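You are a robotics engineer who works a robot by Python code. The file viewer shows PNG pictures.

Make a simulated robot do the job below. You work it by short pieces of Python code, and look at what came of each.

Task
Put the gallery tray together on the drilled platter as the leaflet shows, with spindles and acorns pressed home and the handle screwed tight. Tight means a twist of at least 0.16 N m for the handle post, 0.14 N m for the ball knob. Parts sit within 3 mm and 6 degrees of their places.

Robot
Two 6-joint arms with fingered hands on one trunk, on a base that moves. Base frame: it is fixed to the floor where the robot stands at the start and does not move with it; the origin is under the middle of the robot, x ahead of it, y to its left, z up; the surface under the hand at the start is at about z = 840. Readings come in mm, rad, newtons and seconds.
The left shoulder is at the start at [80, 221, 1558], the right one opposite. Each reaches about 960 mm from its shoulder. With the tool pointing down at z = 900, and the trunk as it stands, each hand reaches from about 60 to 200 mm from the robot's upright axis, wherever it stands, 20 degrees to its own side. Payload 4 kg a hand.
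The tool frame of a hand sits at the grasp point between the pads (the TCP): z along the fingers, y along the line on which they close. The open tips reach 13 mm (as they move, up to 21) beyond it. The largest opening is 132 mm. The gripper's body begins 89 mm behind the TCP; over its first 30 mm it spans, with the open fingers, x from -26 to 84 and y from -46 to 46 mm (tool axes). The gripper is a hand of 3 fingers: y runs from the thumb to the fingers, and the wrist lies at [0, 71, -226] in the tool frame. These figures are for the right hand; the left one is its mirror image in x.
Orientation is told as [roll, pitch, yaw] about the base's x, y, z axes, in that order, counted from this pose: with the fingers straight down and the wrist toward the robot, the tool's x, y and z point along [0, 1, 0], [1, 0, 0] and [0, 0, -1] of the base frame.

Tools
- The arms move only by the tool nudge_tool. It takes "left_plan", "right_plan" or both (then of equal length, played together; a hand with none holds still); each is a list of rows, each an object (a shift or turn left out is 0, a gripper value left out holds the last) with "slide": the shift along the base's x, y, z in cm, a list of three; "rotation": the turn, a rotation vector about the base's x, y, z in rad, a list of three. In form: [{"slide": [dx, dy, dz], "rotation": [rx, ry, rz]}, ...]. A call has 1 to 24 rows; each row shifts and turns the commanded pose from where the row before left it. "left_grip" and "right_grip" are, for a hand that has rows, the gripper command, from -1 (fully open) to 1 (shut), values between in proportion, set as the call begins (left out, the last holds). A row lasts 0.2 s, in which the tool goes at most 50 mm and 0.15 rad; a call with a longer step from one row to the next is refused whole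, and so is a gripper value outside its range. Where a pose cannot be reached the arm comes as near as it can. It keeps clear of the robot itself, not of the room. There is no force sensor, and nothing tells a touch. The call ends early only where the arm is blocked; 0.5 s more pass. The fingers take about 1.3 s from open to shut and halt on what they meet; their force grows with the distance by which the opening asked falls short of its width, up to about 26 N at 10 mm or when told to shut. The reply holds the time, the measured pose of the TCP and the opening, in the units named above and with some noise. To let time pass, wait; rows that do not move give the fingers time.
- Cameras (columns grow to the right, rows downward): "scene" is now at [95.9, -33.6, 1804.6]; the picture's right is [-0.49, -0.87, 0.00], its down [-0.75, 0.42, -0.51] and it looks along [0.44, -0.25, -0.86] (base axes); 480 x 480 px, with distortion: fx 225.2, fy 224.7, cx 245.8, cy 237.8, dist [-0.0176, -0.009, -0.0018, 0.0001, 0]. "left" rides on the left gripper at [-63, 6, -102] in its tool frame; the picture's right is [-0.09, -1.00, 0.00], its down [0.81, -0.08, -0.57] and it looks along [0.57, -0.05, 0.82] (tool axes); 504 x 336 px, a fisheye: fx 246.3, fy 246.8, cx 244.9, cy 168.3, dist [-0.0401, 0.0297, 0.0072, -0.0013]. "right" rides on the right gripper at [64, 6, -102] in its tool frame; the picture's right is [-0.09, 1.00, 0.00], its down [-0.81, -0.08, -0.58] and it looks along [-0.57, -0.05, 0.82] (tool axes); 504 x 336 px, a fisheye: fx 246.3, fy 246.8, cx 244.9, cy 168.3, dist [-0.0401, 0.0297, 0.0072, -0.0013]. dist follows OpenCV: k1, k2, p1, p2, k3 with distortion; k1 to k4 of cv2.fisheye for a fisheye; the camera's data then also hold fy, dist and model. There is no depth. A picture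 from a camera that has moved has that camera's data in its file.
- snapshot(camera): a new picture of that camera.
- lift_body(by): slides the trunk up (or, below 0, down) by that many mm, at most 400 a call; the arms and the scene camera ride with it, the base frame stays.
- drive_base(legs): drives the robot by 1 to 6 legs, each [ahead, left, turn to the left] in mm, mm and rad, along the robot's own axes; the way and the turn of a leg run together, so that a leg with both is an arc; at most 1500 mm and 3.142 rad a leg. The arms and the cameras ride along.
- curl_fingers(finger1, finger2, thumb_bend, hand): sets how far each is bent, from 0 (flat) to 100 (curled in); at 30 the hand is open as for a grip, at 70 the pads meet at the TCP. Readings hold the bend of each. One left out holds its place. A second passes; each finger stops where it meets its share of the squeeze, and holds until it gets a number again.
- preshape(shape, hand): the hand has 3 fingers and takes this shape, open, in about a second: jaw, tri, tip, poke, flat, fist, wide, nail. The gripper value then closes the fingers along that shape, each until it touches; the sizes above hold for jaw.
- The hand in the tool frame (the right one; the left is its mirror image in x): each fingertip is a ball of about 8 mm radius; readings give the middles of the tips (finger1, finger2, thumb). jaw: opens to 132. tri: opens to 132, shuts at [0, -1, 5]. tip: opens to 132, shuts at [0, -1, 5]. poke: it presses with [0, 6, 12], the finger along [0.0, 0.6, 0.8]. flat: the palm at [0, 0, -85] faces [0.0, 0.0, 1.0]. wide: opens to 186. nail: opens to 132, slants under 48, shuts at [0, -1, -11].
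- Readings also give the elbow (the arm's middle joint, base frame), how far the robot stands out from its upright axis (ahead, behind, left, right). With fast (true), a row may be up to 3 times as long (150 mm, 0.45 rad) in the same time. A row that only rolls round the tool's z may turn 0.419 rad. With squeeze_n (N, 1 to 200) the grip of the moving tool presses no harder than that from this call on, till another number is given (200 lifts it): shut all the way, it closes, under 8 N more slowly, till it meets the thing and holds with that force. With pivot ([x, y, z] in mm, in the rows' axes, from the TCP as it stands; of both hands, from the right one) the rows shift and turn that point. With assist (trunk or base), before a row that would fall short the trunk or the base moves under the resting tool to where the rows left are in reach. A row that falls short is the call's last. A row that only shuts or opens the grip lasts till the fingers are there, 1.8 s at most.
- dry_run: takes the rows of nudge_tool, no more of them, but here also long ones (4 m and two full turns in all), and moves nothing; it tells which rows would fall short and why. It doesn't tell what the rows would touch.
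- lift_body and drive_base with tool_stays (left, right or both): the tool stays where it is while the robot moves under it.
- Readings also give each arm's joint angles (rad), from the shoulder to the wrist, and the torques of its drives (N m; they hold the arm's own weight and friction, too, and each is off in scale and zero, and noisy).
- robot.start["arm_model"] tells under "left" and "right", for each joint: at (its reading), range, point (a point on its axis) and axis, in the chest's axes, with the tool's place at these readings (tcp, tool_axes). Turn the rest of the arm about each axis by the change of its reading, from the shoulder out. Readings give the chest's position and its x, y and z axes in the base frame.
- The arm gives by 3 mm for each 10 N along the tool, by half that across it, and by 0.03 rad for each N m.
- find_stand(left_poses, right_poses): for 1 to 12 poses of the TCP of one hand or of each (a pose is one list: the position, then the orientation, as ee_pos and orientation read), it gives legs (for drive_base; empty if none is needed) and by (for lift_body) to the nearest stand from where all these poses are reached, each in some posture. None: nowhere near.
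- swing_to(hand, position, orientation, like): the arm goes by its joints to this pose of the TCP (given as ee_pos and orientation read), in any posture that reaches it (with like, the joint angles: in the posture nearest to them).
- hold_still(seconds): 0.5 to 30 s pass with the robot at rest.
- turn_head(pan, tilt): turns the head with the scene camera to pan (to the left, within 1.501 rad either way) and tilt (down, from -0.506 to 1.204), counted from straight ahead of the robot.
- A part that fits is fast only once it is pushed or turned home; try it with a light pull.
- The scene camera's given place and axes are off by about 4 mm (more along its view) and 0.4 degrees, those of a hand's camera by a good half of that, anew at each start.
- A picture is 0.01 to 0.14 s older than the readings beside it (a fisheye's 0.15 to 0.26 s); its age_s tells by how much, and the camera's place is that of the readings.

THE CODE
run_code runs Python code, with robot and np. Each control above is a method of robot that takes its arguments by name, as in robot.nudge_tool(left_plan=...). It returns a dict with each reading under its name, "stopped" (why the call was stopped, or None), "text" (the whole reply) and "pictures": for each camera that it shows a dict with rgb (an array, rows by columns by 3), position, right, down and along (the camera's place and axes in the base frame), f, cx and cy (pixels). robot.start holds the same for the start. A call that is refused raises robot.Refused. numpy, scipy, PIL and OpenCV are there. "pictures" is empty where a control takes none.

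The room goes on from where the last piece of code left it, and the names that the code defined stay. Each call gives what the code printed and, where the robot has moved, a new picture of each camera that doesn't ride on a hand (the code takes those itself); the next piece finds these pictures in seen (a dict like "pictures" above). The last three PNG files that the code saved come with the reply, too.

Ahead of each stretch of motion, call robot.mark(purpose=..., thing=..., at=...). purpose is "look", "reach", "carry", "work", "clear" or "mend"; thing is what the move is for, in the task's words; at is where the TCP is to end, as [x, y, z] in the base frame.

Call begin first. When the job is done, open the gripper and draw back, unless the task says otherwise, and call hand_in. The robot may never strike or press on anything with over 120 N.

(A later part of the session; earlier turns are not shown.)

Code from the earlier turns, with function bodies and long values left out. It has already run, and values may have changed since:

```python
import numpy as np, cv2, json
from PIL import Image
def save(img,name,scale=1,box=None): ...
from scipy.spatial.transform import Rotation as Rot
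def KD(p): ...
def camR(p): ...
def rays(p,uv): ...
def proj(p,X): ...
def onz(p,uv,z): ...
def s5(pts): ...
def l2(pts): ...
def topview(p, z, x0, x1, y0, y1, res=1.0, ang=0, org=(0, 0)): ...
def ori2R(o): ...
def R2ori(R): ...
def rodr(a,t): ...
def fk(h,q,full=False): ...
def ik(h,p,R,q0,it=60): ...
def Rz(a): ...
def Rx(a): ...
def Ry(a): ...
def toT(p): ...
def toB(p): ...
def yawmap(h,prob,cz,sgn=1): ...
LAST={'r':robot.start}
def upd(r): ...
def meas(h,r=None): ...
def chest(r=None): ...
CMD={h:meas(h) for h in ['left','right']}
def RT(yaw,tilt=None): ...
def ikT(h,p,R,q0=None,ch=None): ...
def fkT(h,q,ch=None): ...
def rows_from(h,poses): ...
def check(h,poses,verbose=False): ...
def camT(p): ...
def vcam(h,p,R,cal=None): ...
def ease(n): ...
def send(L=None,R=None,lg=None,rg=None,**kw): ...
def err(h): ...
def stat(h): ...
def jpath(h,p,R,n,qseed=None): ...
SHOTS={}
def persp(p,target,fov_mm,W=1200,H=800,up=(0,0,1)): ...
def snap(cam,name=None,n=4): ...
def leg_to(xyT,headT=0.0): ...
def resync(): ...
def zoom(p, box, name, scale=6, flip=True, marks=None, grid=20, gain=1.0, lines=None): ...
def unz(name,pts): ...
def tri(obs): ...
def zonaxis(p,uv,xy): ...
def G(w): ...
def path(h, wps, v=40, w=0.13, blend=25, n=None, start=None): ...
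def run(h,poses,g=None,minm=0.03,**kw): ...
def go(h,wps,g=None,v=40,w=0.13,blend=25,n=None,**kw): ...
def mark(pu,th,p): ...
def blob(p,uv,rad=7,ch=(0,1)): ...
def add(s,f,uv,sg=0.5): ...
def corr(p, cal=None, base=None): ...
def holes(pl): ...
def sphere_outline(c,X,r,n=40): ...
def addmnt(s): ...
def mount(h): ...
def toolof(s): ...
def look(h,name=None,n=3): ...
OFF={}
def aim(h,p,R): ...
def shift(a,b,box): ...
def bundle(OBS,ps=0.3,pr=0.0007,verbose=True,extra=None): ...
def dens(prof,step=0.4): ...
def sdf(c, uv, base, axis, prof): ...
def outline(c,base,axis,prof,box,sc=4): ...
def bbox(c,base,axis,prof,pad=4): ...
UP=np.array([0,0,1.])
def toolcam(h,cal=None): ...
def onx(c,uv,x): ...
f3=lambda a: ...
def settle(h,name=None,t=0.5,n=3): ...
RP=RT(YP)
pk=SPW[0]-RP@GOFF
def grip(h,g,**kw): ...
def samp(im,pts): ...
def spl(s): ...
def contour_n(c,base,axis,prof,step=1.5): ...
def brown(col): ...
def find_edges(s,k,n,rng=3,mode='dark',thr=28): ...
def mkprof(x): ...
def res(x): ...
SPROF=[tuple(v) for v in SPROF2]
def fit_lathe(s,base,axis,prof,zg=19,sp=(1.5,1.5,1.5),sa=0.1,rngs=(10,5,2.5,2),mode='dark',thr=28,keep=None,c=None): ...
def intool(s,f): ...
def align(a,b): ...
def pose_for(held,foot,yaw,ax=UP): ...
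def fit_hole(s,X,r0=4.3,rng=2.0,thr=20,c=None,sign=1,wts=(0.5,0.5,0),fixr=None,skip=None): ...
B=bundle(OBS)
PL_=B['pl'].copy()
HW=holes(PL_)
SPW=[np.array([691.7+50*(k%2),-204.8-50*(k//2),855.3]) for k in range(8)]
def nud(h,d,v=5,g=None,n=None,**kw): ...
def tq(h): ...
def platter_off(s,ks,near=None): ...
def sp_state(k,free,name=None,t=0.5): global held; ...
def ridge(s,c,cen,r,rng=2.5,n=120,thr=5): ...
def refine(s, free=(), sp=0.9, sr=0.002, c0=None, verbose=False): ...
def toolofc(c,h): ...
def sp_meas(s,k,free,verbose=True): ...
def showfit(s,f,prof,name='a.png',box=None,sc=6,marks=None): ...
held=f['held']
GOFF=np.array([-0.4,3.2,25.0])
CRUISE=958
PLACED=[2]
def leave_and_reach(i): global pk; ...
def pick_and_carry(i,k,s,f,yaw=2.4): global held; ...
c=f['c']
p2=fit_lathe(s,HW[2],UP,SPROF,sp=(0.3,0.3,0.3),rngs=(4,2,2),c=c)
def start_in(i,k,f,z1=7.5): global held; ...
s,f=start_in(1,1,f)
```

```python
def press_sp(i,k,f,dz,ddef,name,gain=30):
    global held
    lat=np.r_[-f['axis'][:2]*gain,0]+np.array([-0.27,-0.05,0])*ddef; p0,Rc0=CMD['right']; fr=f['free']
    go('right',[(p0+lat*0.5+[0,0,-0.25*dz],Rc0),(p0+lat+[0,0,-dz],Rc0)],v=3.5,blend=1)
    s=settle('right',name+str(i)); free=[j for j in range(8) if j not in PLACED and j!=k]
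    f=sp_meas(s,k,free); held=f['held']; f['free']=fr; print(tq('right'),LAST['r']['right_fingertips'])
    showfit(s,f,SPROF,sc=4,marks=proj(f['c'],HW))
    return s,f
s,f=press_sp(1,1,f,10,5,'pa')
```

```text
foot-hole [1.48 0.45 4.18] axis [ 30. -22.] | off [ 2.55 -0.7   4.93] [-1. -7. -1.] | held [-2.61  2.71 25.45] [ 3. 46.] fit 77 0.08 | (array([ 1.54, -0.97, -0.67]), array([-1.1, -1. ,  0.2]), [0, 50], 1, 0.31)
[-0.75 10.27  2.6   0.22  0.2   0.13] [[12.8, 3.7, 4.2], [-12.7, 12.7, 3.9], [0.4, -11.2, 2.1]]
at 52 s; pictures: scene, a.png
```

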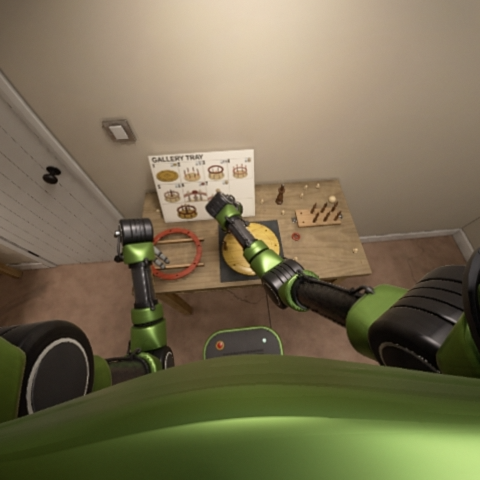

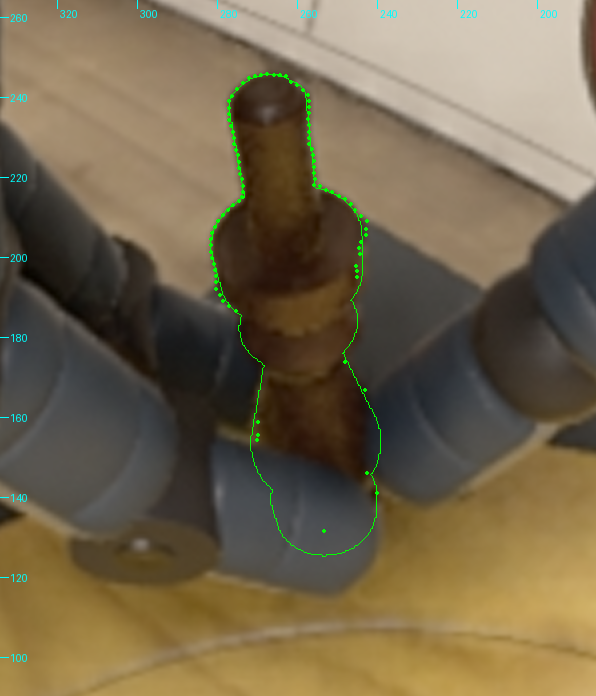

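```python
RES=0.6; NG=420
gx=(np.arange(NG)-NG/2)*RES; GX,GY=np.meshgrid(gx,gx,indexing='ij'); GR=np.hypot(GX,GY)
def ortho(s,c,z=None):
    X=np.stack([GX+PL_[0],GY+PL_[1],np.full_like(GX,PL_[2])],-1).reshape(-1,3)
    uv=proj(c,X).astype(np.float32).reshape(NG,NG,2); im=cv2.remap(s['rgbf'].astype(np.float32),uv[...,0],uv[...,1],cv2.INTER_CUBIC)
    ok=(uv[...,0]>2)&(uv[...,0]<501)&(uv[...,1]>2)&(uv[...,1]<333)&(GR<119)&(GR>9)
    ok&=(im[...,0]>1.3*im[...,2])&(im[...,1]>0.72*im[...,0])&(im[...,0]>105)&(im[...,0]<252)
    ok=cv2.morphologyEx(ok.astype(np.uint8),cv2.MORPH_OPEN,np.ones((5,5)))
    ok=cv2.erode(ok,np.ones((7,7))).astype(np.float32)
    L=np.log(np.maximum(im[...,:2].mean(2),1)); gb=lambda a,s_:cv2.GaussianBlur(a,(0,0),s_)
    hp=gb(L*ok,1.2)/np.maximum(gb(ok,1.2),1e-3)-gb(L*ok,5)/np.maximum(gb(ok,5),1e-3)
    d=X-c['position']; dist=np.linalg.norm(d,axis=1); w=(np.abs(d[:,2])/dist*(170/dist)**2).reshape(NG,NG)
    return hp*ok,cv2.erode(ok,np.ones((5,5))),w,X
REF={'a':np.zeros((NG,NG)),'w':np.zeros((NG,NG))}
def ref_add(s,c):
    hp,ok,w,X=ortho(s,c); w=w**2*ok; REF['a']+=hp*w; REF['w']+=w
def ref_get(): return (REF['a']/np.maximum(REF['w'],1e-6)).astype(np.float32),cv2.erode((REF['w']>1e-3).astype(np.uint8),np.ones((3,3)))>0
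def camx(c0,x):
    M=Rot.from_rotvec(x[3:]).as_matrix()@camR(c0); q=dict(c0); q.update(position=c0['position']+x[:3],right=M[:,0],down=M[:,1],along=M[:,2]); return q
def refine2(s,c1=None,free=(),sp=0.9,sr=0.002,c0=None):
    c0=c0 or corr(s); c1=c1 or refine(s,free,sp,sr,c0=c0); ref,rok=ref_get(); g0,g1=np.gradient(ref,RES)
    x=np.r_[c1['position']-c0['position'],Rot.from_matrix(camR(c1)@camR(c0).T).as_rotvec()]; Pn=np.diag(1/np.array([sp]*3+[sr]*3)**2)
    for it in range(6):
        c=camx(c0,x); hp,ok,w,X=ortho(s,c); m=((ok>0)&rok).ravel()
        if m.sum()<2000: return c1
        d=X[m]-c['position']; gg=np.c_[g0.ravel()[m],g1.ravel()[m]]; ge=np.c_[gg,-(gg*d[:,:2]).sum(1)/d[:,2]]
        J=np.c_[ge,np.cross(d,ge)]; rf=ref.ravel()[m]; h=hp.ravel()[m]; k=(h@rf)/(rf@rf); r=h-k*rf; J=J*k
        sg=1.5*np.median(np.abs(r))+1e-4; ww=np.minimum(w.ravel()[m],1)/(1+(r/(2.5*sg))**2)/sg**2/150
        H=J.T@(J*ww[:,None])+Pn; dx=np.linalg.solve(H,J.T@(ww*r)-Pn@x); x=x+dx
        if np.abs(dx[:3]).max()<0.02: break
    c=camx(c0,x); c['info']=(x[:3].round(2),(x[3:]*1000).round(1),int(m.sum()),round(float(np.corrcoef(h,rf)[0,1]),2),np.sqrt(np.diag(np.linalg.inv(H)))[:3].round(2))
    return c
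r0=SHOTS['r0']; cr0=refine(r0,range(8),2,0.004,c0=corr(r0,None,B['base'])); print(cr0['info']); ref_add(r0,cr0)
for nm in ['c0','c1','c2','c4','c6','hov1','in1','pa1']:
    sh=SHOTS[nm]; c1=refine(sh,[0,1,3,7] if nm[0]=='c' else [0,7]); c=refine2(sh,c1); print(nm,c1['info'][:2],c['info'])
    if nm in('c0','c2','hov1'): ref_add(sh,c)
Image.fromarray(np.clip(ref_get()[0][::-1,::-1]*1500+128,0,255).astype(np.uint8)).resize((840,840)).save('a.png')
```

```text
(array([-0.35,  0.02, -0.65]), array([ 0.3, -2. , -0. ]), [112, 69], 7, 0.34)
c0 (array([-0.21,  0.02,  1.06]), array([ 1.4,  0.5, -1.4])) (array([-0.54, -0.09,  1.05]), array([ 1.2, -0.2, -0.5]), 53925, 0.86, array([0.25, 0.26, 0.19]))
c1 (array([ 0.63, -0.55, -0.83]), array([ 0.2,  0.4, -3.1])) (array([ 0.39, -0.84, -0.73]), array([ 1.1,  0.7, -1.6]), 49346, 0.95, array([0.13, 0.14, 0.09]))
c2 (array([-0.1 ,  0.06, -0.25]), array([ 0. ,  0.6, -2.6])) (array([-0.28, -0.21, -0.19]), array([ 1.1,  1. , -1.7]), 45721, 0.93, array([0.12, 0.14, 0.08]))
c4 (array([ 0.52,  0.1 , -1.93]), array([-1.2, -1.1, -2. ])) (array([ 0.49, -0.2 , -1.75]), array([ 0.4,  0.4, -1.4]), 43627, 0.95, array([0.09, 0.11, 0.07]))
c6 (array([ 0.95, -0.74, -0.9 ]), array([-3.2, -1.2,  1.3])) (array([ 0.84, -1.15, -0.64]), array([-1.3,  0.8,  4. ]), 44106, 0.95, array([0.09, 0.11, 0.07]))
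hov1 (array([ 0.3 , -0.72,  0.15]), array([-1. , -0.2,  0.7])) (array([ 0.07, -0.9 ,  0.33]), array([-0.5, -0.4,  2.1]), 30999, 0.83, array([0.28, 0.3 , 0.21]))
in1 (array([ 0.73, -0.03, -0.4 ]), array([-0.4, -0.7,  0.3])) (array([ 0.46, -0.09, -0.24]), array([-0.3, -1. ,  3.1]), 31776, 0.87, array([0.24, 0.28, 0.14]))
pa1 (array([ 1.54, -0.97, -0.67]), array([-1.1, -1. ,  0.2])) (array([ 1.22, -1.11, -0.45]), array([-0.6, -1.5,  3.4]), 30326, 0.86, array([0.24, 0.27, 0.14]))
at 52 s; pictures: a.png
```

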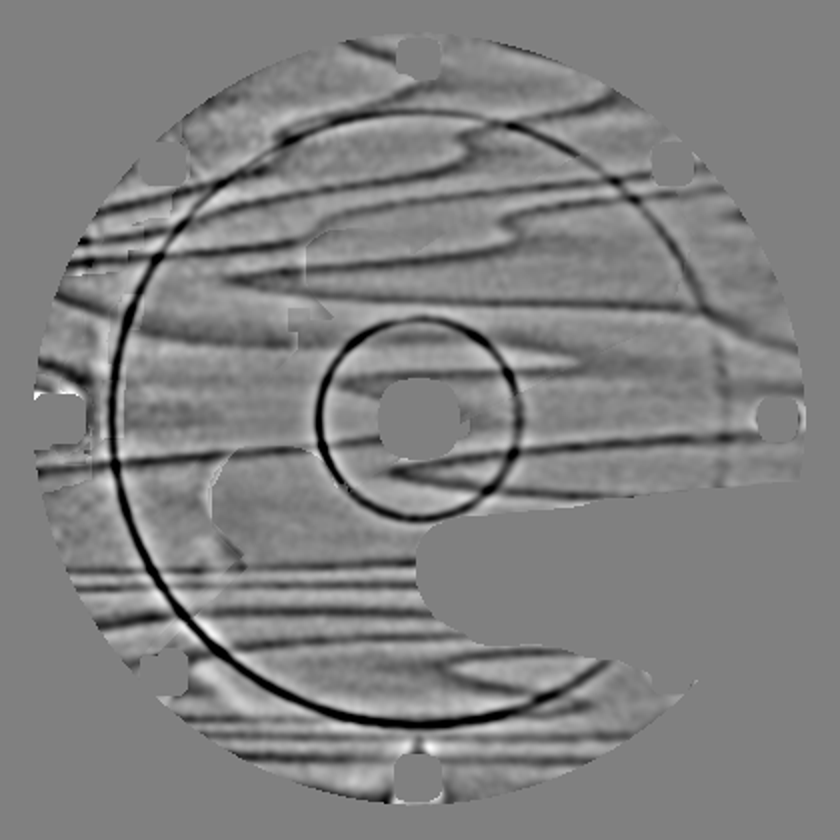

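```python
def sp_meas(s,k,free,verbose=True,inhole=None):
    c=refine2(s,free=free); p,R=toolofc(c,'right'); f=fit_lathe(s,p+R@held[0],R@held[1],SPROF,rngs=(5,2.5,2),thr=15,c=c)
    f['d0']=f['base']-HW[k]
    if (f['d0'][2]<8 and np.linalg.norm(f['d0'][:2])<2.5) if inhole is None else inhole:
        hgt=f['d0'][2]; zg=-(hgt+2); g=HW[k]+[0,0,-2]; ax=f['base']+f['axis']*60-g; ax/=np.linalg.norm(ax)
        f2=fit_lathe(s,g-ax*zg,ax,SPROF,zg=zg,sp=(0.12,0.12,2),rngs=(2.5,2),thr=15,c=c); f2['d0']=f['d0']; f=f2
    f['held']=(R.T@(f['base']-p),R.T@f['axis']); f['d']=f['base']-HW[k]; f['tool']=(p,R); f['c']=c
    f['off']=(p-s['cmd'][0],Rot.from_matrix(R@s['cmd'][1].T).as_rotvec())
    if verbose: print('foot-hole',f['d'],f['d0'],'axis',(f['axis'][:2]*1000).round(0),'| off',f['off'][0],(f['off'][1]*1000).round(0),'| held',f['held'][0],(f['held'][1][:2]*1000).round(0),'fit',f['inl'],round(f['med'],2),'|',c['info'][:4])
    return f
fr=f['free']
for nm in ['c4','c5','c6']: sp_meas(SHOTS[nm],2,[0,1,3])
f=sp_meas(SHOTS['pa1'],1,[0,7]); f['free']=fr
for nm in ['hov1','in1','pa1']:
    c=refine2(SHOTS[nm],free=[0]); p2=fit_lathe(SHOTS[nm],HW[2],UP,SPROF,zg=0,sp=(0.2,0.2,0.5),rngs=(4,2,2),c=c); print(p2['base']-HW[2],p2['axis']*1000,p2['inl'],p2['med'])
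```

```text
foot-hole [0.01 0.07 0.78] [0.07 0.1  0.75] axis [11. -2.] | off [ 2.05 -1.24  7.87] [ 2. -9.  1.] | held [-0.49  1.25 23.82] [-19.  82.] fit 116 0.06 | (array([ 0.47, -0.22, -1.73]), array([ 0.5,  0.4, -1.4]), 43669, 0.92)
foot-hole [-0.05  0.11  0.84] [-0.4   0.18  0.79] axis [ 3. 15.] | off [ 3.1  -1.55 10.56] [  3. -12.   2.] | held [-0.49  1.87 22.5 ] [-28.  98.] fit 107 0.07 | (array([ 0.79, -1.06, -0.98]), array([-0. ,  1. , -0.2]), 43453, 0.92)
foot-hole [-0.06  0.08  0.91] [-0.21  0.07  0.89] axis [ 7. 13.] | off [ 0.07 -2.57 -2.43] [-1. -2.  5.] | held [-0.82  2.54 24.96] [-19.  98.] fit 104 0.05 | (array([ 0.83, -1.12, -0.64]), array([-1.4,  0.6,  3.5]), 44152, 0.93)
foot-hole [ 0.32 -0.1   4.57] [ 1.02 -0.14  4.75] axis [ 40. -15.] | off [ 2.13 -0.65  5.2 ] [-0. -8.  2.] | held [-1.68  2.85 25.34] [-9. 44.] fit 78 0.09 | (array([ 1.22, -1.11, -0.45]), array([-0.6, -1.5,  3.4]), 30326, 0.86)
[0.41 0.33 0.61] [  2.39  17.42 999.85] 114 0.0668227192004558
[0.49 0.15 0.8 ] [  2.05  16.66 999.86] 119 0.06254296497949564
[0.46 0.26 0.75] [  2.05  16.44 999.86] 134 0.06461481070121419
at 52 s; pictures: none, as the robot has not moved
```

```python
held=f['held']
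def press_sp(i,k,f,dz,ddef,name,gain=45,ff=(-0.35,0.0)):
    global held
    lat=np.r_[-f['axis'][:2]*gain,0]; FF=np.array([ff[0],ff[1],0])*ddef; p0,Rc0=CMD['right']; fr=f['free']
    go('right',[(p0+lat*0.8+FF*0.2+[0,0,-0.2*dz],Rc0),(p0+lat+FF+[0,0,-dz],Rc0)],v=3.5,blend=1)
    s=settle('right',name+str(i)); free=[j for j in range(8) if j not in PLACED and j!=k]
    f=sp_meas(s,k,free); held=f['held']; f['free']=fr; print(tq('right'),LAST['r']['right_fingertips'])
    showfit(s,f,SPROF,sc=4,marks=proj(f['c'],HW))
    return s,f
s,f=press_sp(1,1,f,8.5,4,'pb')
```

```text
foot-hole [0.04 0.01 0.73] [-2.15  0.66 -1.08] axis [-9. 30.] | off [ 4.78 -0.97  8.77] [  2. -15.   2.] | held [-1.51  2.69 24.23] [-16. 105.] fit 72 0.05 | (array([ 1.15, -0.84,  0.2 ]), array([ 0.2, -0.7,  2. ]), 29796, 0.84)
[-3.1   4.76  0.2   1.54 -0.55 -0.1 ] [[11.6, -1.8, 1.1], [-12.3, 11.9, 3.8], [0.0, -10.2, 0.5]]
at 53 s; pictures: scene, a.png
```

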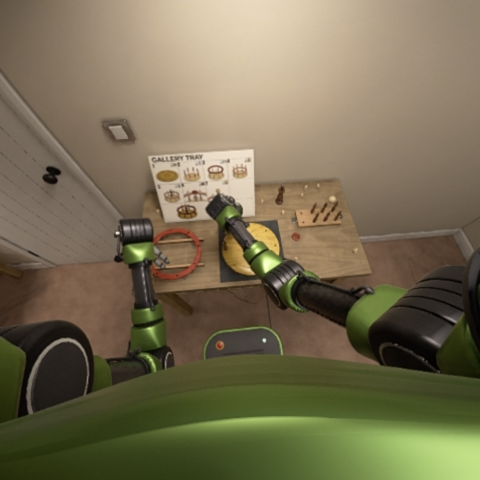

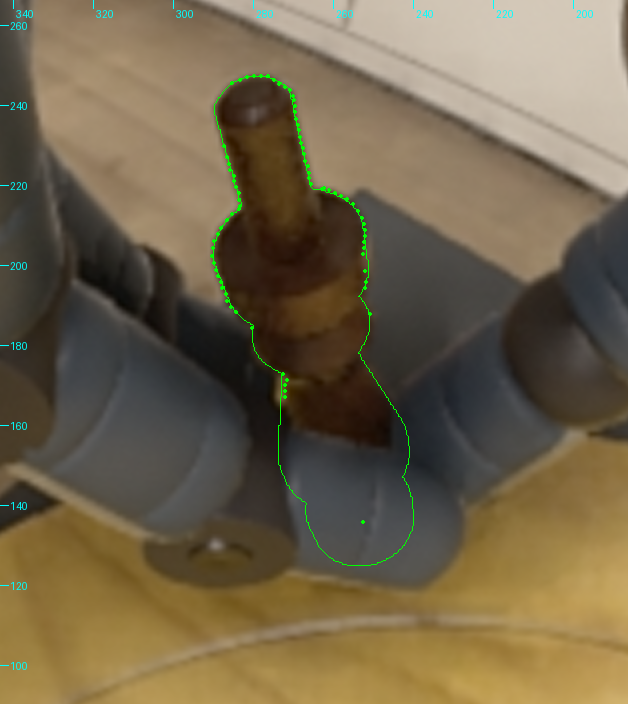

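```python
def pull_sp(i,k,f,up=4.5,gain=30):
    global held
    neutral=f['tool'][0]-f['free']+np.r_[-f['axis'][:2]*gain,0]; fr=f['free']
    go('right',[(neutral+[0,0,up],CMD['right'][1])],v=6)
    s=settle('right','pull%d'%i); free=[j for j in range(8) if j not in PLACED and j!=k]
    f=sp_meas(s,k,free,inhole=True); held=f['held']; f['free']=fr; print(tq('right'),LAST['r']['right_fingertips'])
    showfit(s,f,SPROF,sc=4,marks=proj(f['c'],HW))
    return s,f
print(f['free'])
s,f=pull_sp(1,1,f)
```

```text
[-0.28  0.42 -1.38]
foot-hole [-0.04  0.11  0.81] [-0.14  0.43  0.86] axis [-3. 25.] | off [ 1.05  0.4  -2.63] [ 0. -3.  5.] | held [-1.41  4.14 27.56] [ -6. 106.] fit 82 0.1 | (array([ 0.7 ,  0.58, -1.07]), array([ 0.2, -0.5,  3.8]), 30537, 0.87)
[-0.15 17.99  8.08 -0.78 -0.14 -0.1 ] [[11.5, -2.9, -0.3], [-11.9, 14.4, 5.6], [-0.6, -7.7, 1.5]]
at 55 s; pictures: scene, a.png
```

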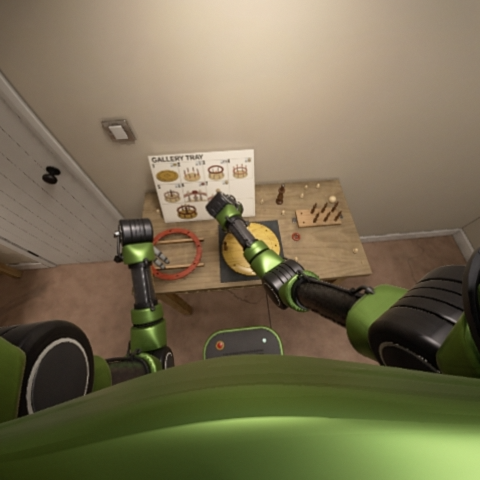

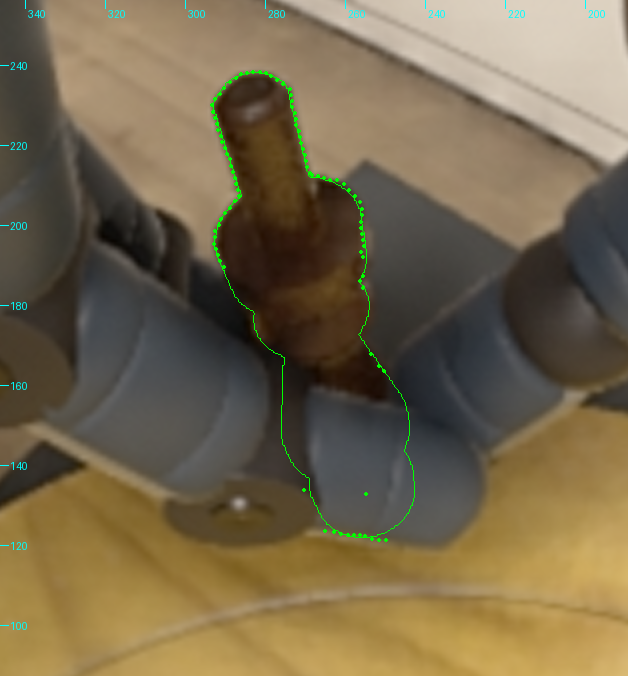

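```python
mark('work','spindle',f['tool'][0])
p0,Rc0=CMD['right']; fr=f['free']
go('right',[(p0+[-0.5,-0.5,-6],Rc0),(p0+[-1.8,-3.5,-12],Rc0)],v=4,blend=1)
s=settle('right','st1'); f=sp_meas(s,1,[0,7],inhole=True); held=f['held']; f['free']=fr; print(tq('right'),LAST['r']['right_fingertips'])
showfit(s,f,SPROF,sc=4)
```

```text
foot-hole [-0.06 -0.    0.29] [-0.1  -0.23  0.53] axis [ 8. 13.] | off [3.17 3.3  7.46] [ 5. -9.  7.] | held [-1.35  4.85 26.23] [-13.  89.] fit 89 0.07 | (array([-0.27, -0.57, -0.16]), array([-0.2, -1.1,  5.2]), 30189, 0.84)
[ 1.89  5.18  0.1  -0.43 -1.16 -0.62] [[11.5, -2.9, -0.3], [-11.9, 14.4, 5.6], [-0.6, -7.7, 1.5]]
at 57 s; pictures: scene, a.png
```

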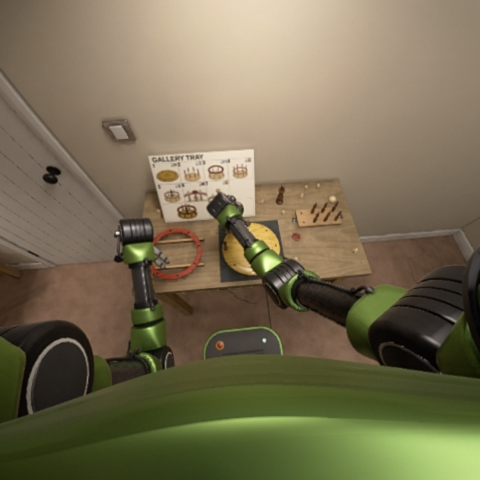

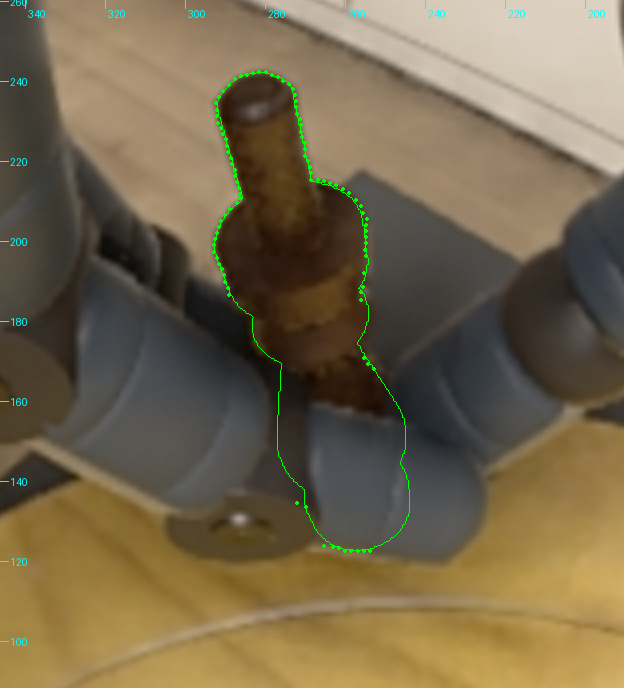

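```python
def release_sp(i,k,f):
    mark('clear','spindle',f['tool'][0])
    neutral=f['tool'][0]-f['free']
    if np.linalg.norm(neutral-CMD['right'][0])>5.5: go('right',[(neutral,CMD['right'][1])],v=6)
    grip('right',G(29))
    s=settle('right','rel%d'%i); free=[j for j in range(8) if j not in PLACED and j!=k]
    f=sp_meas(s,k,free,inhole=True); showfit(s,f,SPROF,sc=4)
    for j in PLACED:
        uv=proj(f['c'],HW[j]+[[0,0,0],[0,0,72]])
        if uv.min()>8 and uv[:,0].max()<496 and uv[:,1].max()<328:
            p2=fit_lathe(s,HW[j]+[0,0,0.7],UP,SPROF,zg=0,sp=(0.15,0.15,0.5),rngs=(4,2,2),c=f['c'])
            if p2: print('  placed',j,p2['base']-HW[j],(p2['axis'][:2]*1000).round(0),p2['inl'],round(p2['med'],2))
    return s,f
s,f=release_sp(1,1,f)
zoom(s,(0,0,504,336),'c.png',3,grid=50)
```

```text
foot-hole [0.61 0.05 0.33] [0.64 0.08 0.22] axis [ 2. 13.] | off [-0.32 -0.73 -0.96] [-4. -0.  7.] | held [-3.04  5.1  26.59] [ 3. 93.] fit 109 0.08 | (array([ 0.45, -0.12, -0.6 ]), array([-0.2, -0.7,  4. ]), 29705, 0.83)
  placed 2 [0.59 0.04 1.04] [ 1. 11.] 145 0.07
at 60 s; pictures: scene, a.png, c.png
```

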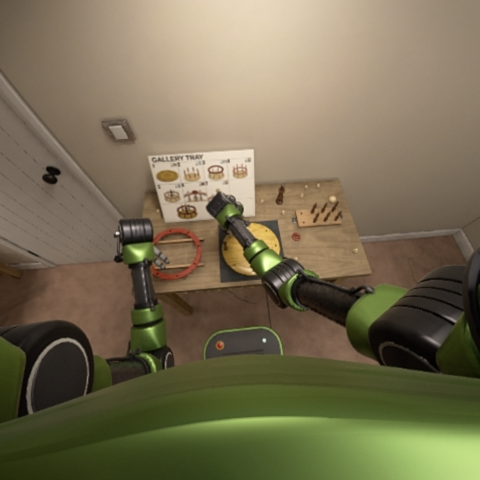

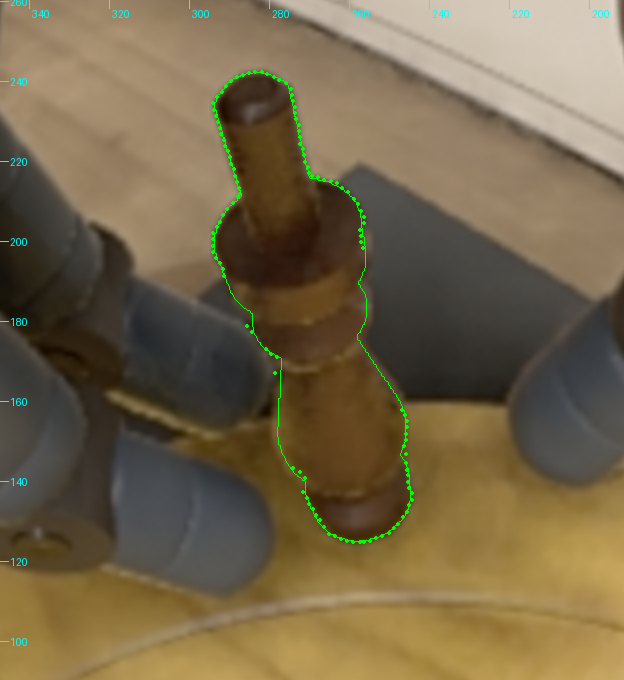

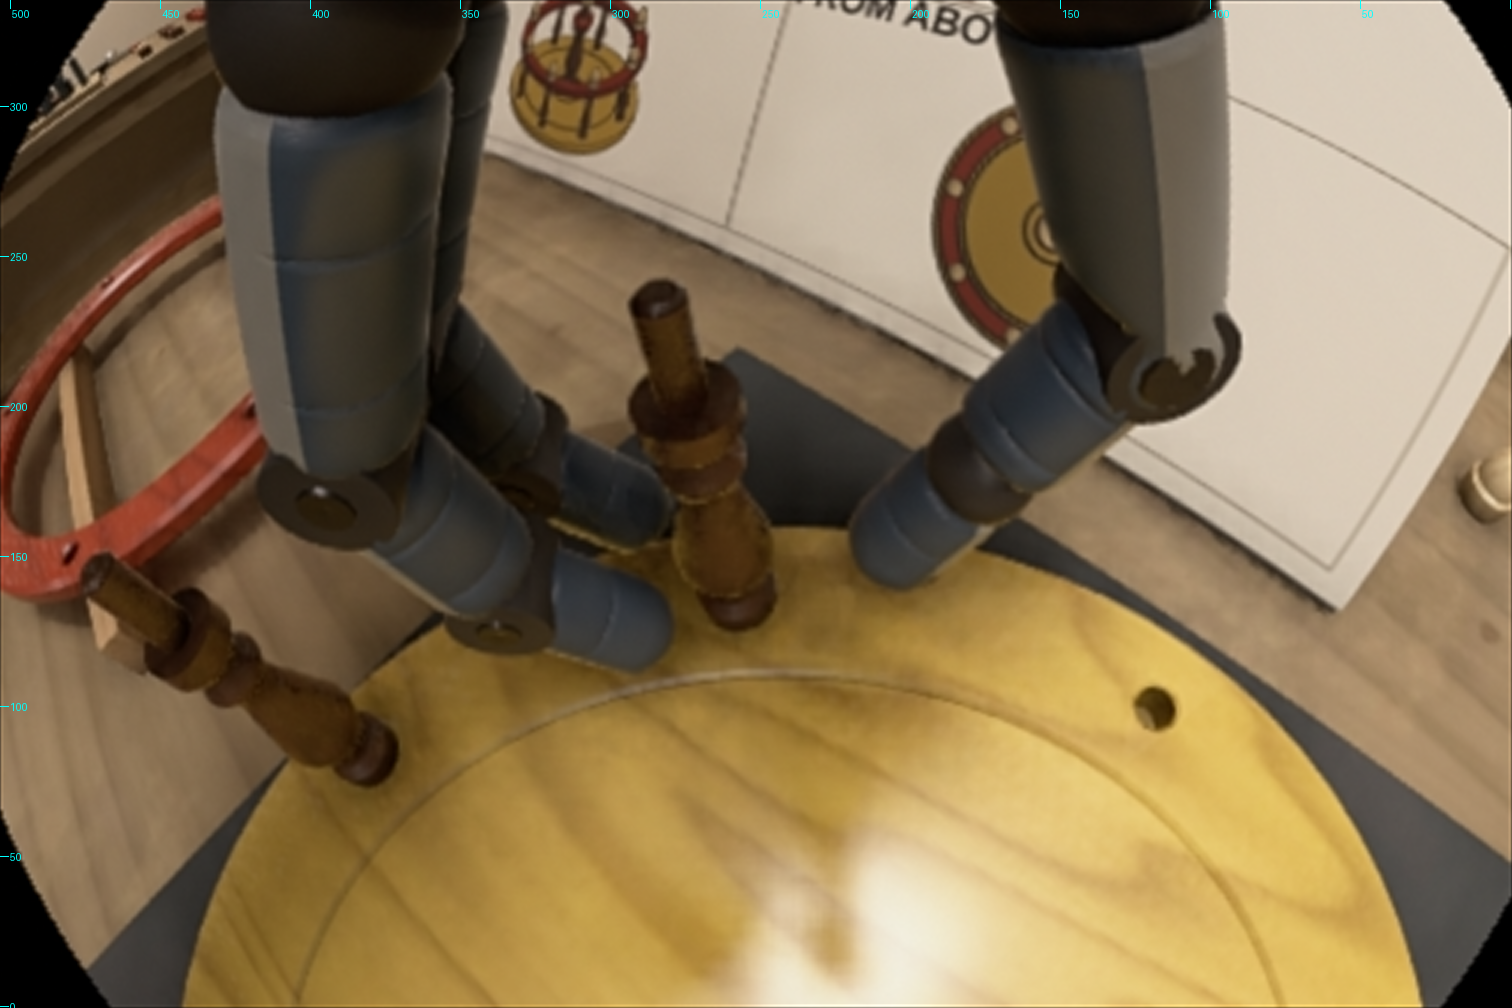

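```python
for nm,ks in [('g0',[0,1,2]),('pre1',[1,2,3,5]),('h2b',[0,1,3])]:
    sh=SHOTS[nm]; c=corr(sh)
    for k in ks:
        p2=fit_lathe(sh,SPW[k],UP,SPROF,zg=0,sp=(1,1,0.5),rngs=(5,2,2),c=c)
        if p2: print(nm,k,p2['base']-SPW[k],(p2['axis'][:2]*1000).round(0),p2['inl'],round(p2['med'],2))
for nm in ['hov1','in1','pa1','pb1','pull1','st1','rel1']:
    c=refine2(SHOTS[nm],free=[0]); p2=fit_lathe(SHOTS[nm],HW[2]+[0,0,0.7],UP,SPROF,zg=0,sp=(0.5,0.5,0.5),rngs=(4,2,2),c=c); print(nm,p2['base']-HW[2],p2['axis'][:2]*1000,p2['inl'],round(p2['med'],2), 'top',p2['base']+72*p2['axis']-HW[2])
```

```text
g0 0 [-0.31  0.07  0.27] [-0.  3.] 161 0.05
g0 1 [ 0.08  0.06 -0.03] [1. 5.] 159 0.07
g0 2 [-0.33  0.25  0.35] [-2.  4.] 129 0.05
pre1 1 [-0.65  0.46  0.29] [-2.  2.] 125 0.07
pre1 2 [-0.46  0.75  0.13] [-0. -0.] 51 0.03
pre1 3 [-0.49  0.6   0.1 ] [0. 3.] 99 0.06
pre1 5 [-0.48  0.75  0.15] [0. 1.] 137 0.05
h2b 0 [-0.06 -0.13  0.33] [1. 4.] 105 0.07
h2b 1 [ 0.3  -0.06 -0.01] [3. 4.] 95 0.07
h2b 3 [ 0.27 -0.09  0.03] [1. 2.] 107 0.06
hov1 [0.39 0.31 0.66] [ 3.02 16.89] 115 0.07 top [ 0.61  1.53 72.65]
in1 [0.47 0.17 0.8 ] [ 2.3  16.68] 121 0.06 top [ 0.64  1.38 72.79]
pa1 [0.46 0.27 0.76] [ 2.05 16.13] 134 0.06 top [ 0.61  1.43 72.75]
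pb1 [0.5  0.19 0.75] [ 0.19 16.68] 141 0.05 top [ 0.52  1.39 72.74]
pull1 [0.61 0.14 1.16] [-3.36  8.05] 139 0.05 top [ 0.37  0.72 73.16]
st1 [0.67 0.12 1.02] [ 1.71 12.79] 141 0.05 top [ 0.79  1.04 73.01]
rel1 [0.57 0.09 0.96] [ 0.28 11.83] 143 0.07 top [ 0.59  0.94 72.95]
at 60 s; pictures: none, as the robot has not moved
```

```python
PLACED=[2,1]; GOFF=np.array([0.3,3.0,25.0]); GSP=G(0.8)
def reach_sp(i):
    global pk
    pk=SPW[i]-RP@GOFF; p0,Rc0=CMD['right']; OFF['right']=(np.array([0.0,-1.5,0.3]),np.array([-0.004,-0.001,0.001]))
    mark('reach','spindle',pk)
    a,Ra=aim('right',pk,RP)
    go('right',[([p0[0],p0[1],CRUISE+12],Rc0),([a[0],a[1],CRUISE+12],Ra),(a+[0,0,22],Ra)],v=42,blend=22,g=G(29))
    s=settle('right','pre%d'%i); p,R=s['tool']
    f=fit_lathe(s,SPW[i],UP,SPROF,sa=0.01,sp=(2,2,2),rngs=(6,3,2)); it=intool(s,f)
    print('seen at',f['base']-SPW[i],'in tool',it[0],'fit',f['inl'],round(f['med'],2),'OFF',OFF['right'][0],(OFF['right'][1]*1000).round(0))
    assert f['inl']>80 and np.linalg.norm(f['base']-SPW[i])<4
    return s,f
def pick_and_carry(i,k,s,f,yaw=2.4):
    global held
    R=s['tool'][1]; d=R@(intool(s,f)[0]-GOFF); p0,Rc0=CMD['right']
    go('right',[(p0+[d[0],d[1],-7],Rc0),(p0+d,Rc0)],v=10,blend=3)
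    grip('right',GSP); s=settle('right','grip%d'%i); p,R=s['tool']
    f=fit_lathe(s,p+R@[0,2.5,24.5],R@[0,0.04,-1],SPROF,rngs=(12,5,2.5,2),thr=20); held=intool(s,f)
    print('held',held[0],(held[1][:2]*1000).round(0),'fit',f['inl'],round(f['med'],2),'w',LAST['r']['right_grip_width'],LAST['r']['right_fingertips'])
    showfit(s,f,SPROF,'b.png',sc=4)
    assert f['inl']>70 and 5<LAST['r']['right_grip_width']<14 and np.abs(held[1][:2]).max()<0.15
    tp,tR=pose_for(held,HW[k]+[0,0,18],yaw); p0,Rc0=CMD['right']
    mark('carry','spindle',tp-[0,0,18])
    OFF['right']=(np.array([-0.4,-0.6,-1.3]),np.array([-0.002,-0.002,0.002])); a,Ra=aim('right',tp,tR)
    up=path('right',[(p0+f['axis']*16,Rc0)],v=8,n=3)
    P2=path('right',[([p0[0]-3,p0[1]+8,950],Rc0),([a[0],a[1],950],Ra),(a,Ra)],v=42,blend=18,start=up[-1])
    run('right',up+P2)
    s=settle('right','hov%d'%i); free=[j for j in range(8) if j not in PLACED and j!=k]
    f=sp_meas(s,k,free); held=f['held']; print(tq('right'),LAST['r']['right_fingertips'])
    showfit(s,f,SPROF,sc=4,marks=proj(f['c'],HW))
    return s,f
s,f=reach_sp(2); s,f=pick_and_carry(2,3,s,f,2.45)
zoom(s,(0,0,504,336),'c.png',3,grid=50,marks=proj(f['c'],HW))
```

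```text
seen at [-0.09  0.24  0.27] in tool [ 1.36  2.97 46.4 ] fit 131 0.06 OFF [ 0.91 -0.86 -0.03] [-1.  0.  4.]
held [-1.19  3.56 24.55] [-36. 129.] fit 99 0.04 w 7.3 [[11.3, -0.8, 1.0], [-12.2, 14.6, 4.7], [-0.2, -8.1, 1.6]]
foot-hole [-2.7  -0.81 17.91] [-2.7  -0.81 17.91] axis [22. 68.] | off [-1.57  0.63  0.37] [-8. -1.  9.] | held [ 1.24  3.29 26.18] [-97. 151.] fit 89 0.15 | (array([ 0.35, -0.73, -0.75]), array([-2.3, -0. ,  5.1]), 60645, 0.8)
[-1.27  9.65  7.72 -0.55  0.21  0.03] [[12.0, 0.0, 2.9], [-12.2, 14.6, 4.7], [-0.2, -8.1, 1.6]]
at 73 s; pictures: scene, b.png, a.png, c.png
```

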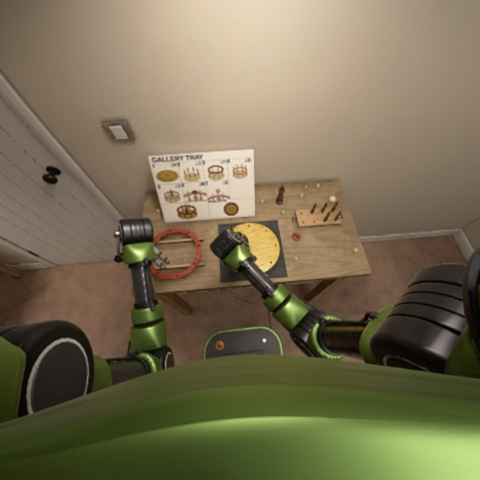

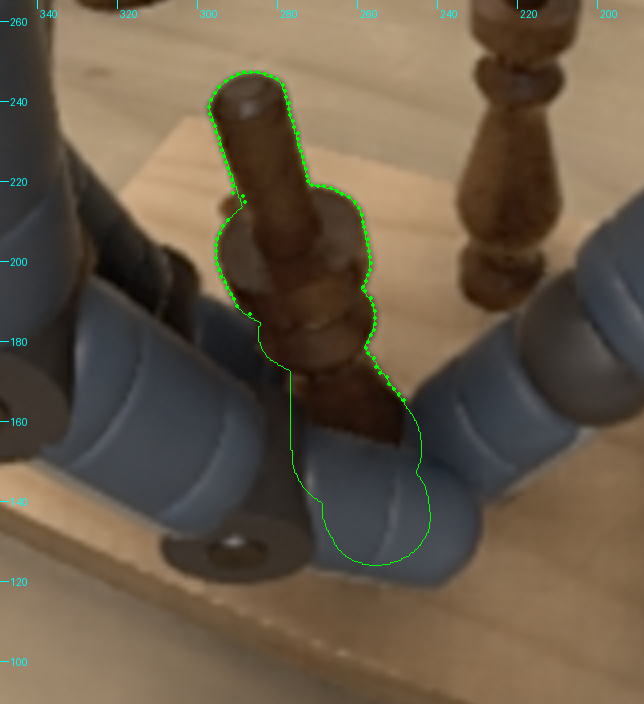

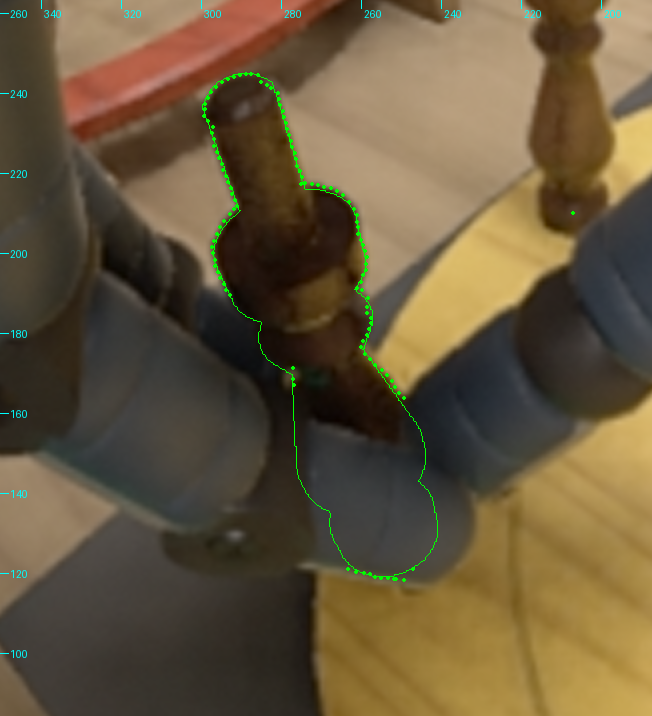

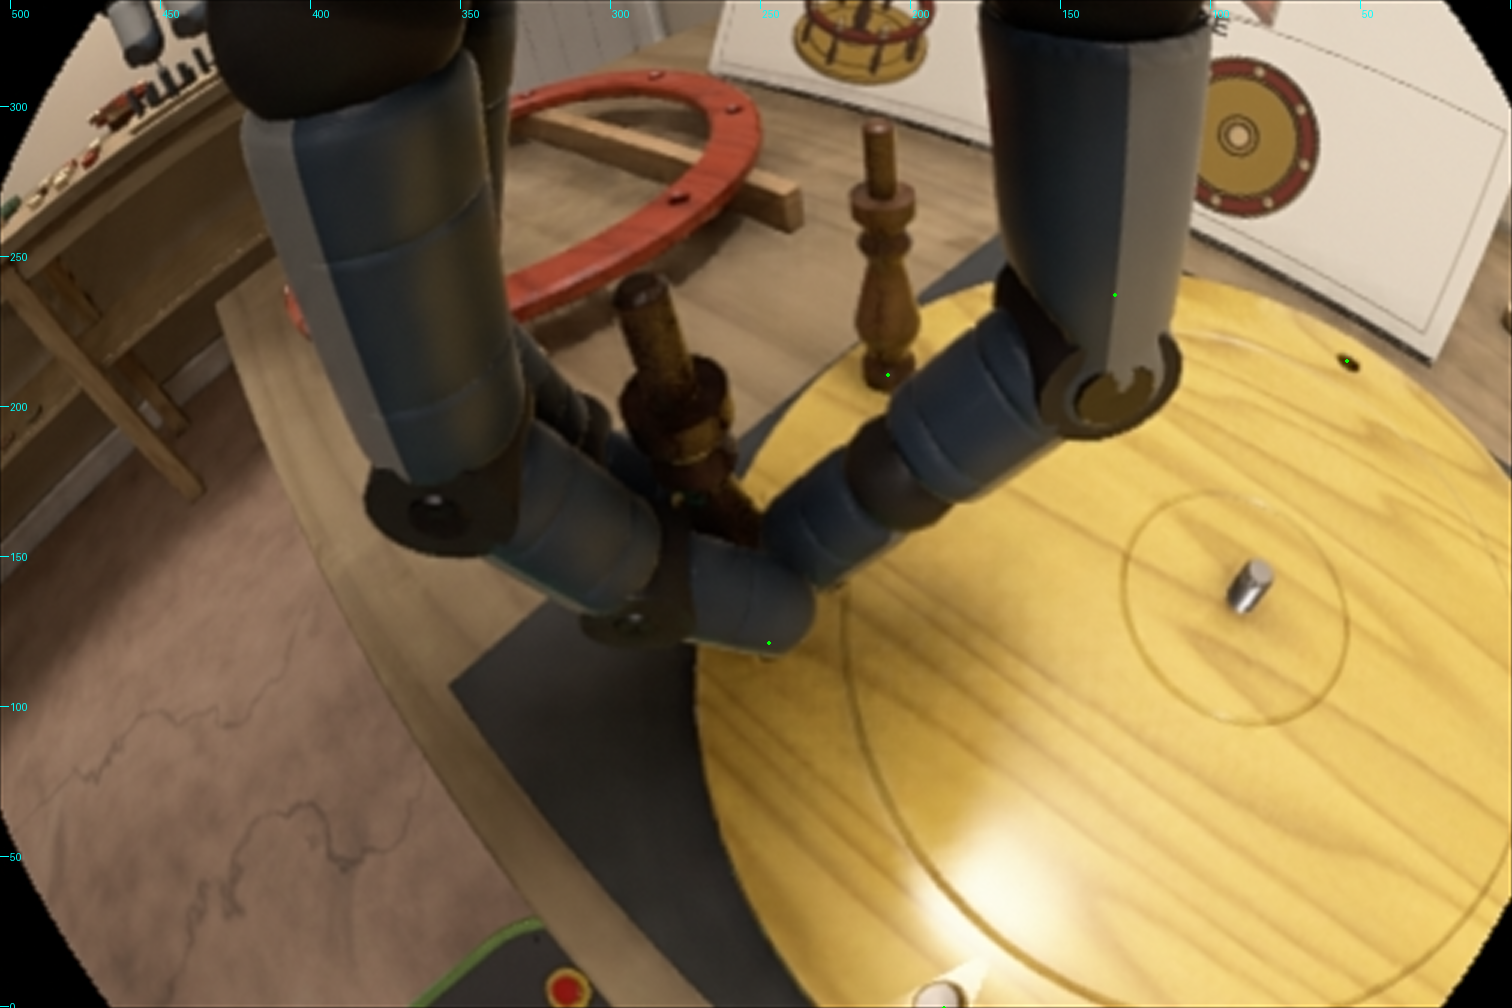

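```python
def brown(col): return (col[...,0]>1.33*col[...,2]+2)&(col[...,0]<150)&(col[...,0]>1.12*col[...,1])
def fmask(h='right',tips=None):
    tc=toolcam(h); tips=np.array(tips if tips is not None else LAST['r'][h+'_fingertips']); i=int(np.argmax(tips[:2,0]*(1 if h=='right' else -1))); t=tips[i]
    cs=np.array([t+np.array([0,0.87,-0.5])*d for d in np.arange(0,30,2.)]); uv=proj(tc,cs); rp=8.8/np.linalg.norm(cs-tc['position'],axis=1)*246+2.5
    return lambda k:(np.linalg.norm(k[:,None,:]-uv[None],axis=2)>rp).all(1)
def sp_meas(s,k,free,verbose=True,inhole=None,sp=(0.5,0.7,1.0)):
    c=refine2(s,free=free); p,R=toolofc(c,'right'); km=fmask(tips=s.get('tips'))
    f=fit_lathe(s,p+R@held[0],R@held[1],SPROF,rngs=(5,2.5,2),thr=15,c=c,keep=km,sp=(0.6,0.6,1.0))
    f['d0']=f['base']-HW[k]
    if (f['d0'][2]<8 and np.linalg.norm(f['d0'][:2])<2.5) if inhole is None else inhole:
        hgt=f['d0'][2]; zg=-(hgt+2); g=HW[k]+[0.2,0,-2]; ax=f['base']+f['axis']*60-g; ax/=np.linalg.norm(ax)
        f2=fit_lathe(s,g-ax*zg,ax,SPROF,zg=zg,sp=(0.15,0.15,2),rngs=(2.5,2),thr=15,c=c,keep=km); f2['d0']=f['d0']; f=f2
    f['held']=(R.T@(f['base']-p),R.T@f['axis']); f['d']=f['base']-HW[k]; f['tool']=(p,R); f['c']=c
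    f['off']=(p-s['cmd'][0],Rot.from_matrix(R@s['cmd'][1].T).as_rotvec())
    if verbose: print('foot-hole',f['d'],f['d0'],'axis',(f['axis'][:2]*1000).round(0),'| off',f['off'][0],(f['off'][1]*1000).round(0),'| held',f['held'][0],(f['held'][1][:2]*1000).round(0),'fit',f['inl'],round(f['med'],2),'|',c['info'][:4])
    return f
_look=look
def look(h,name=None,n=3):
    s=_look(h,name,n); s['tips']=np.array(LAST['r'][h+'_fingertips']); s['tq']=tq(h); s['w']=LAST['r'][h+'_grip_width']; return s
sg=SHOTS['grip2']; p,R=sg['tool']; km=fmask()
fg=fit_lathe(sg,p+R@[-1.19,3.56,24.55],R@[-0.036,0.129,-1],SPROF,rngs=(3,2),thr=20,keep=km); print(intool(sg,fg),fg['base']-SPW[2],fg['sd']*1000)
held=intool(sg,fg)
f=sp_meas(s,3,[0,4]); print(f['sd']*1000)
showfit(s,f,SPROF,sc=6,marks=proj(f['c'],HW))
```

```text
(array([-1.2 ,  3.55, 24.6 ]), array([-0.04,  0.13, -0.99])) [-0.39  0.46  2.15] [263.77 215.7  308.44   7.78   7.72]
foot-hole [-1.39  1.75 18.36] [-1.39  1.75 18.36] axis [-6. 14.] | off [-1.57  0.63  0.37] [-8. -1.  9.] | held [-1.58  3.94 25.9 ] [-37. 139.] fit 92 0.05 | (array([ 0.35, -0.73, -0.75]), array([-2.3, -0. ,  5.1]), 60645, 0.8)
[188.54 317.87 330.5    4.82  10.38]
at 73 s; pictures: a.png
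```

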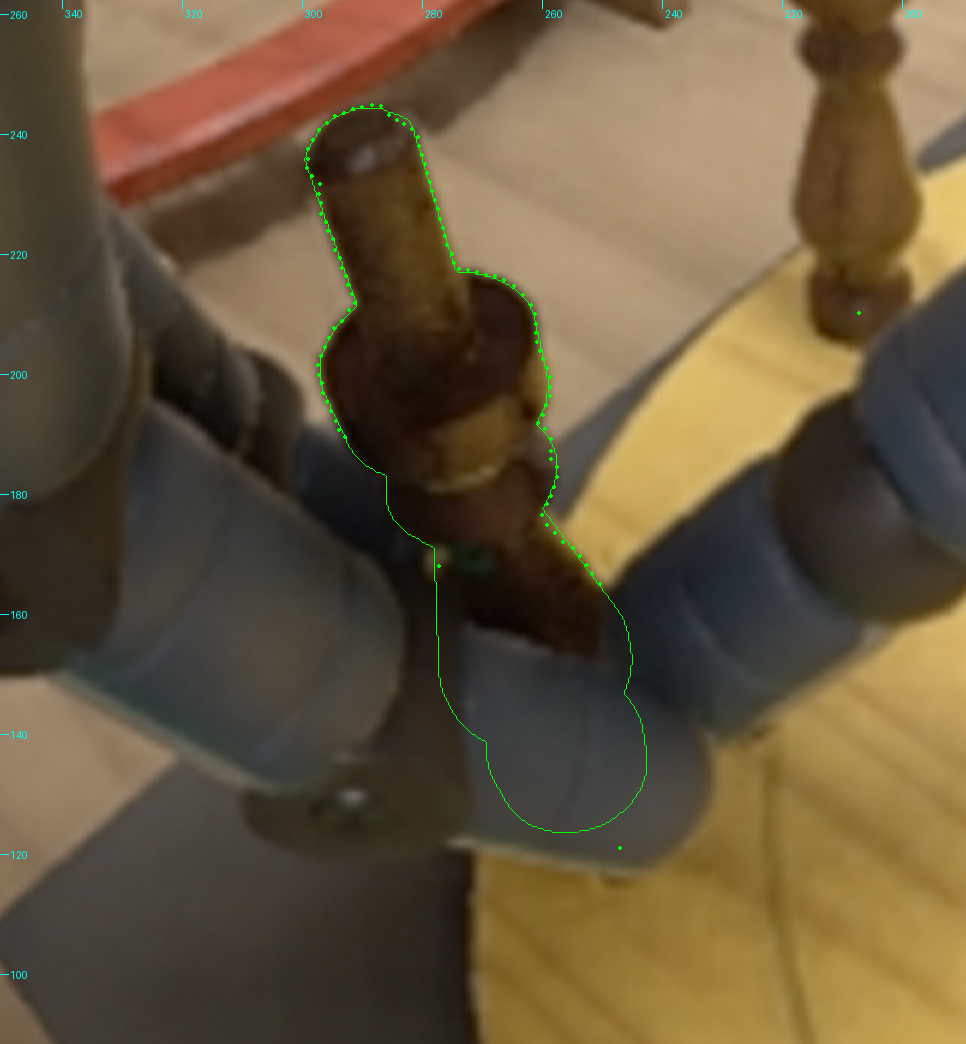

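```python
held=f['held']
s,f=start_in(2,3,f,7.0)
```

```text
foot-hole [ 2.38 -1.49 11.03] [ 2.38 -1.49 11.03] axis [2. 8.] | off [ 1.08 -0.79  3.53] [-3. -2.  8.] | held [-1.28  4.16 25.08] [-49. 144.] fit 103 0.07 | (array([ 0.68, -1.02, -0.34]), array([-3.2,  0.5,  4.9]), 57244, 0.75)
[-0.35  5.92  3.61 -0.15  0.26  0.11] [[12.0, 0.0, 2.9], [-12.2, 14.6, 4.7], [-0.2, -6.6, 1.1]]
at 75 s; pictures: scene, a.png
```

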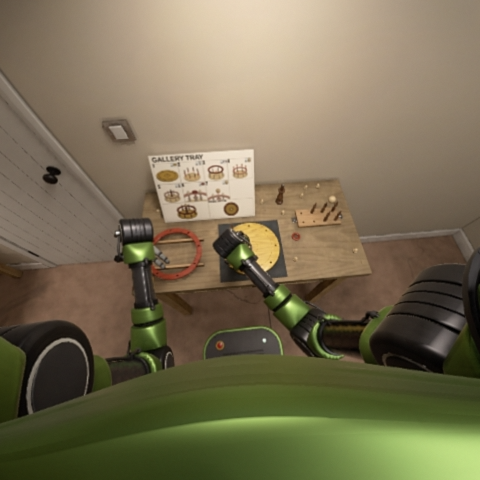

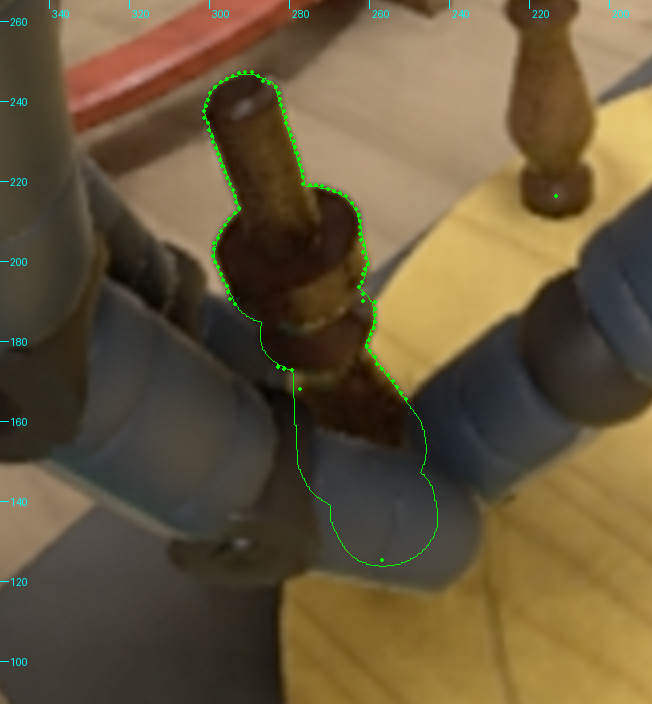

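```python
def meas_sp(i,k,name,inhole=None,fr=None):
    global held
    s=settle('right',name+str(i)); free=[j for j in range(8) if j not in PLACED and j!=k]
    f=sp_meas(s,k,free,inhole=inhole); held=f['held']; f['free']=f['off'][0] if fr is None else fr; print('   ',tq('right'),LAST['r']['right_fingertips'])
    showfit(s,f,SPROF,sc=4,marks=proj(f['c'],HW))
    return s,f
mark('mend','spindle',f['tool'][0]+[-2.4,1.5,2])
p0,Rc0=CMD['right']
go('right',[(p0+[0,0,4],Rc0),(p0+[-1.6,1.3,6],Rc0)],n=3,blend=1)
s,f=meas_sp(2,3,'re')
```

```text
foot-hole [-0.94 -0.03 13.27] [-0.94 -0.03 13.27] axis [7. 0.] | off [-0.46 -0.4   0.17] [-6. -1.  9.] | held [-1.05  4.13 25.45] [-43. 134.] fit 95 0.07 | (array([ 1.44, -1.41, -0.26]), array([-2.9, -0.4,  4.3]), 57421, 0.77)
    [-0.37  9.85  6.76 -0.34  0.15  0.05] [[12.0, 0.0, 2.9], [-12.2, 14.6, 4.7], [-0.3, -7.9, 0.9]]
at 77 s; pictures: scene, a.png
```

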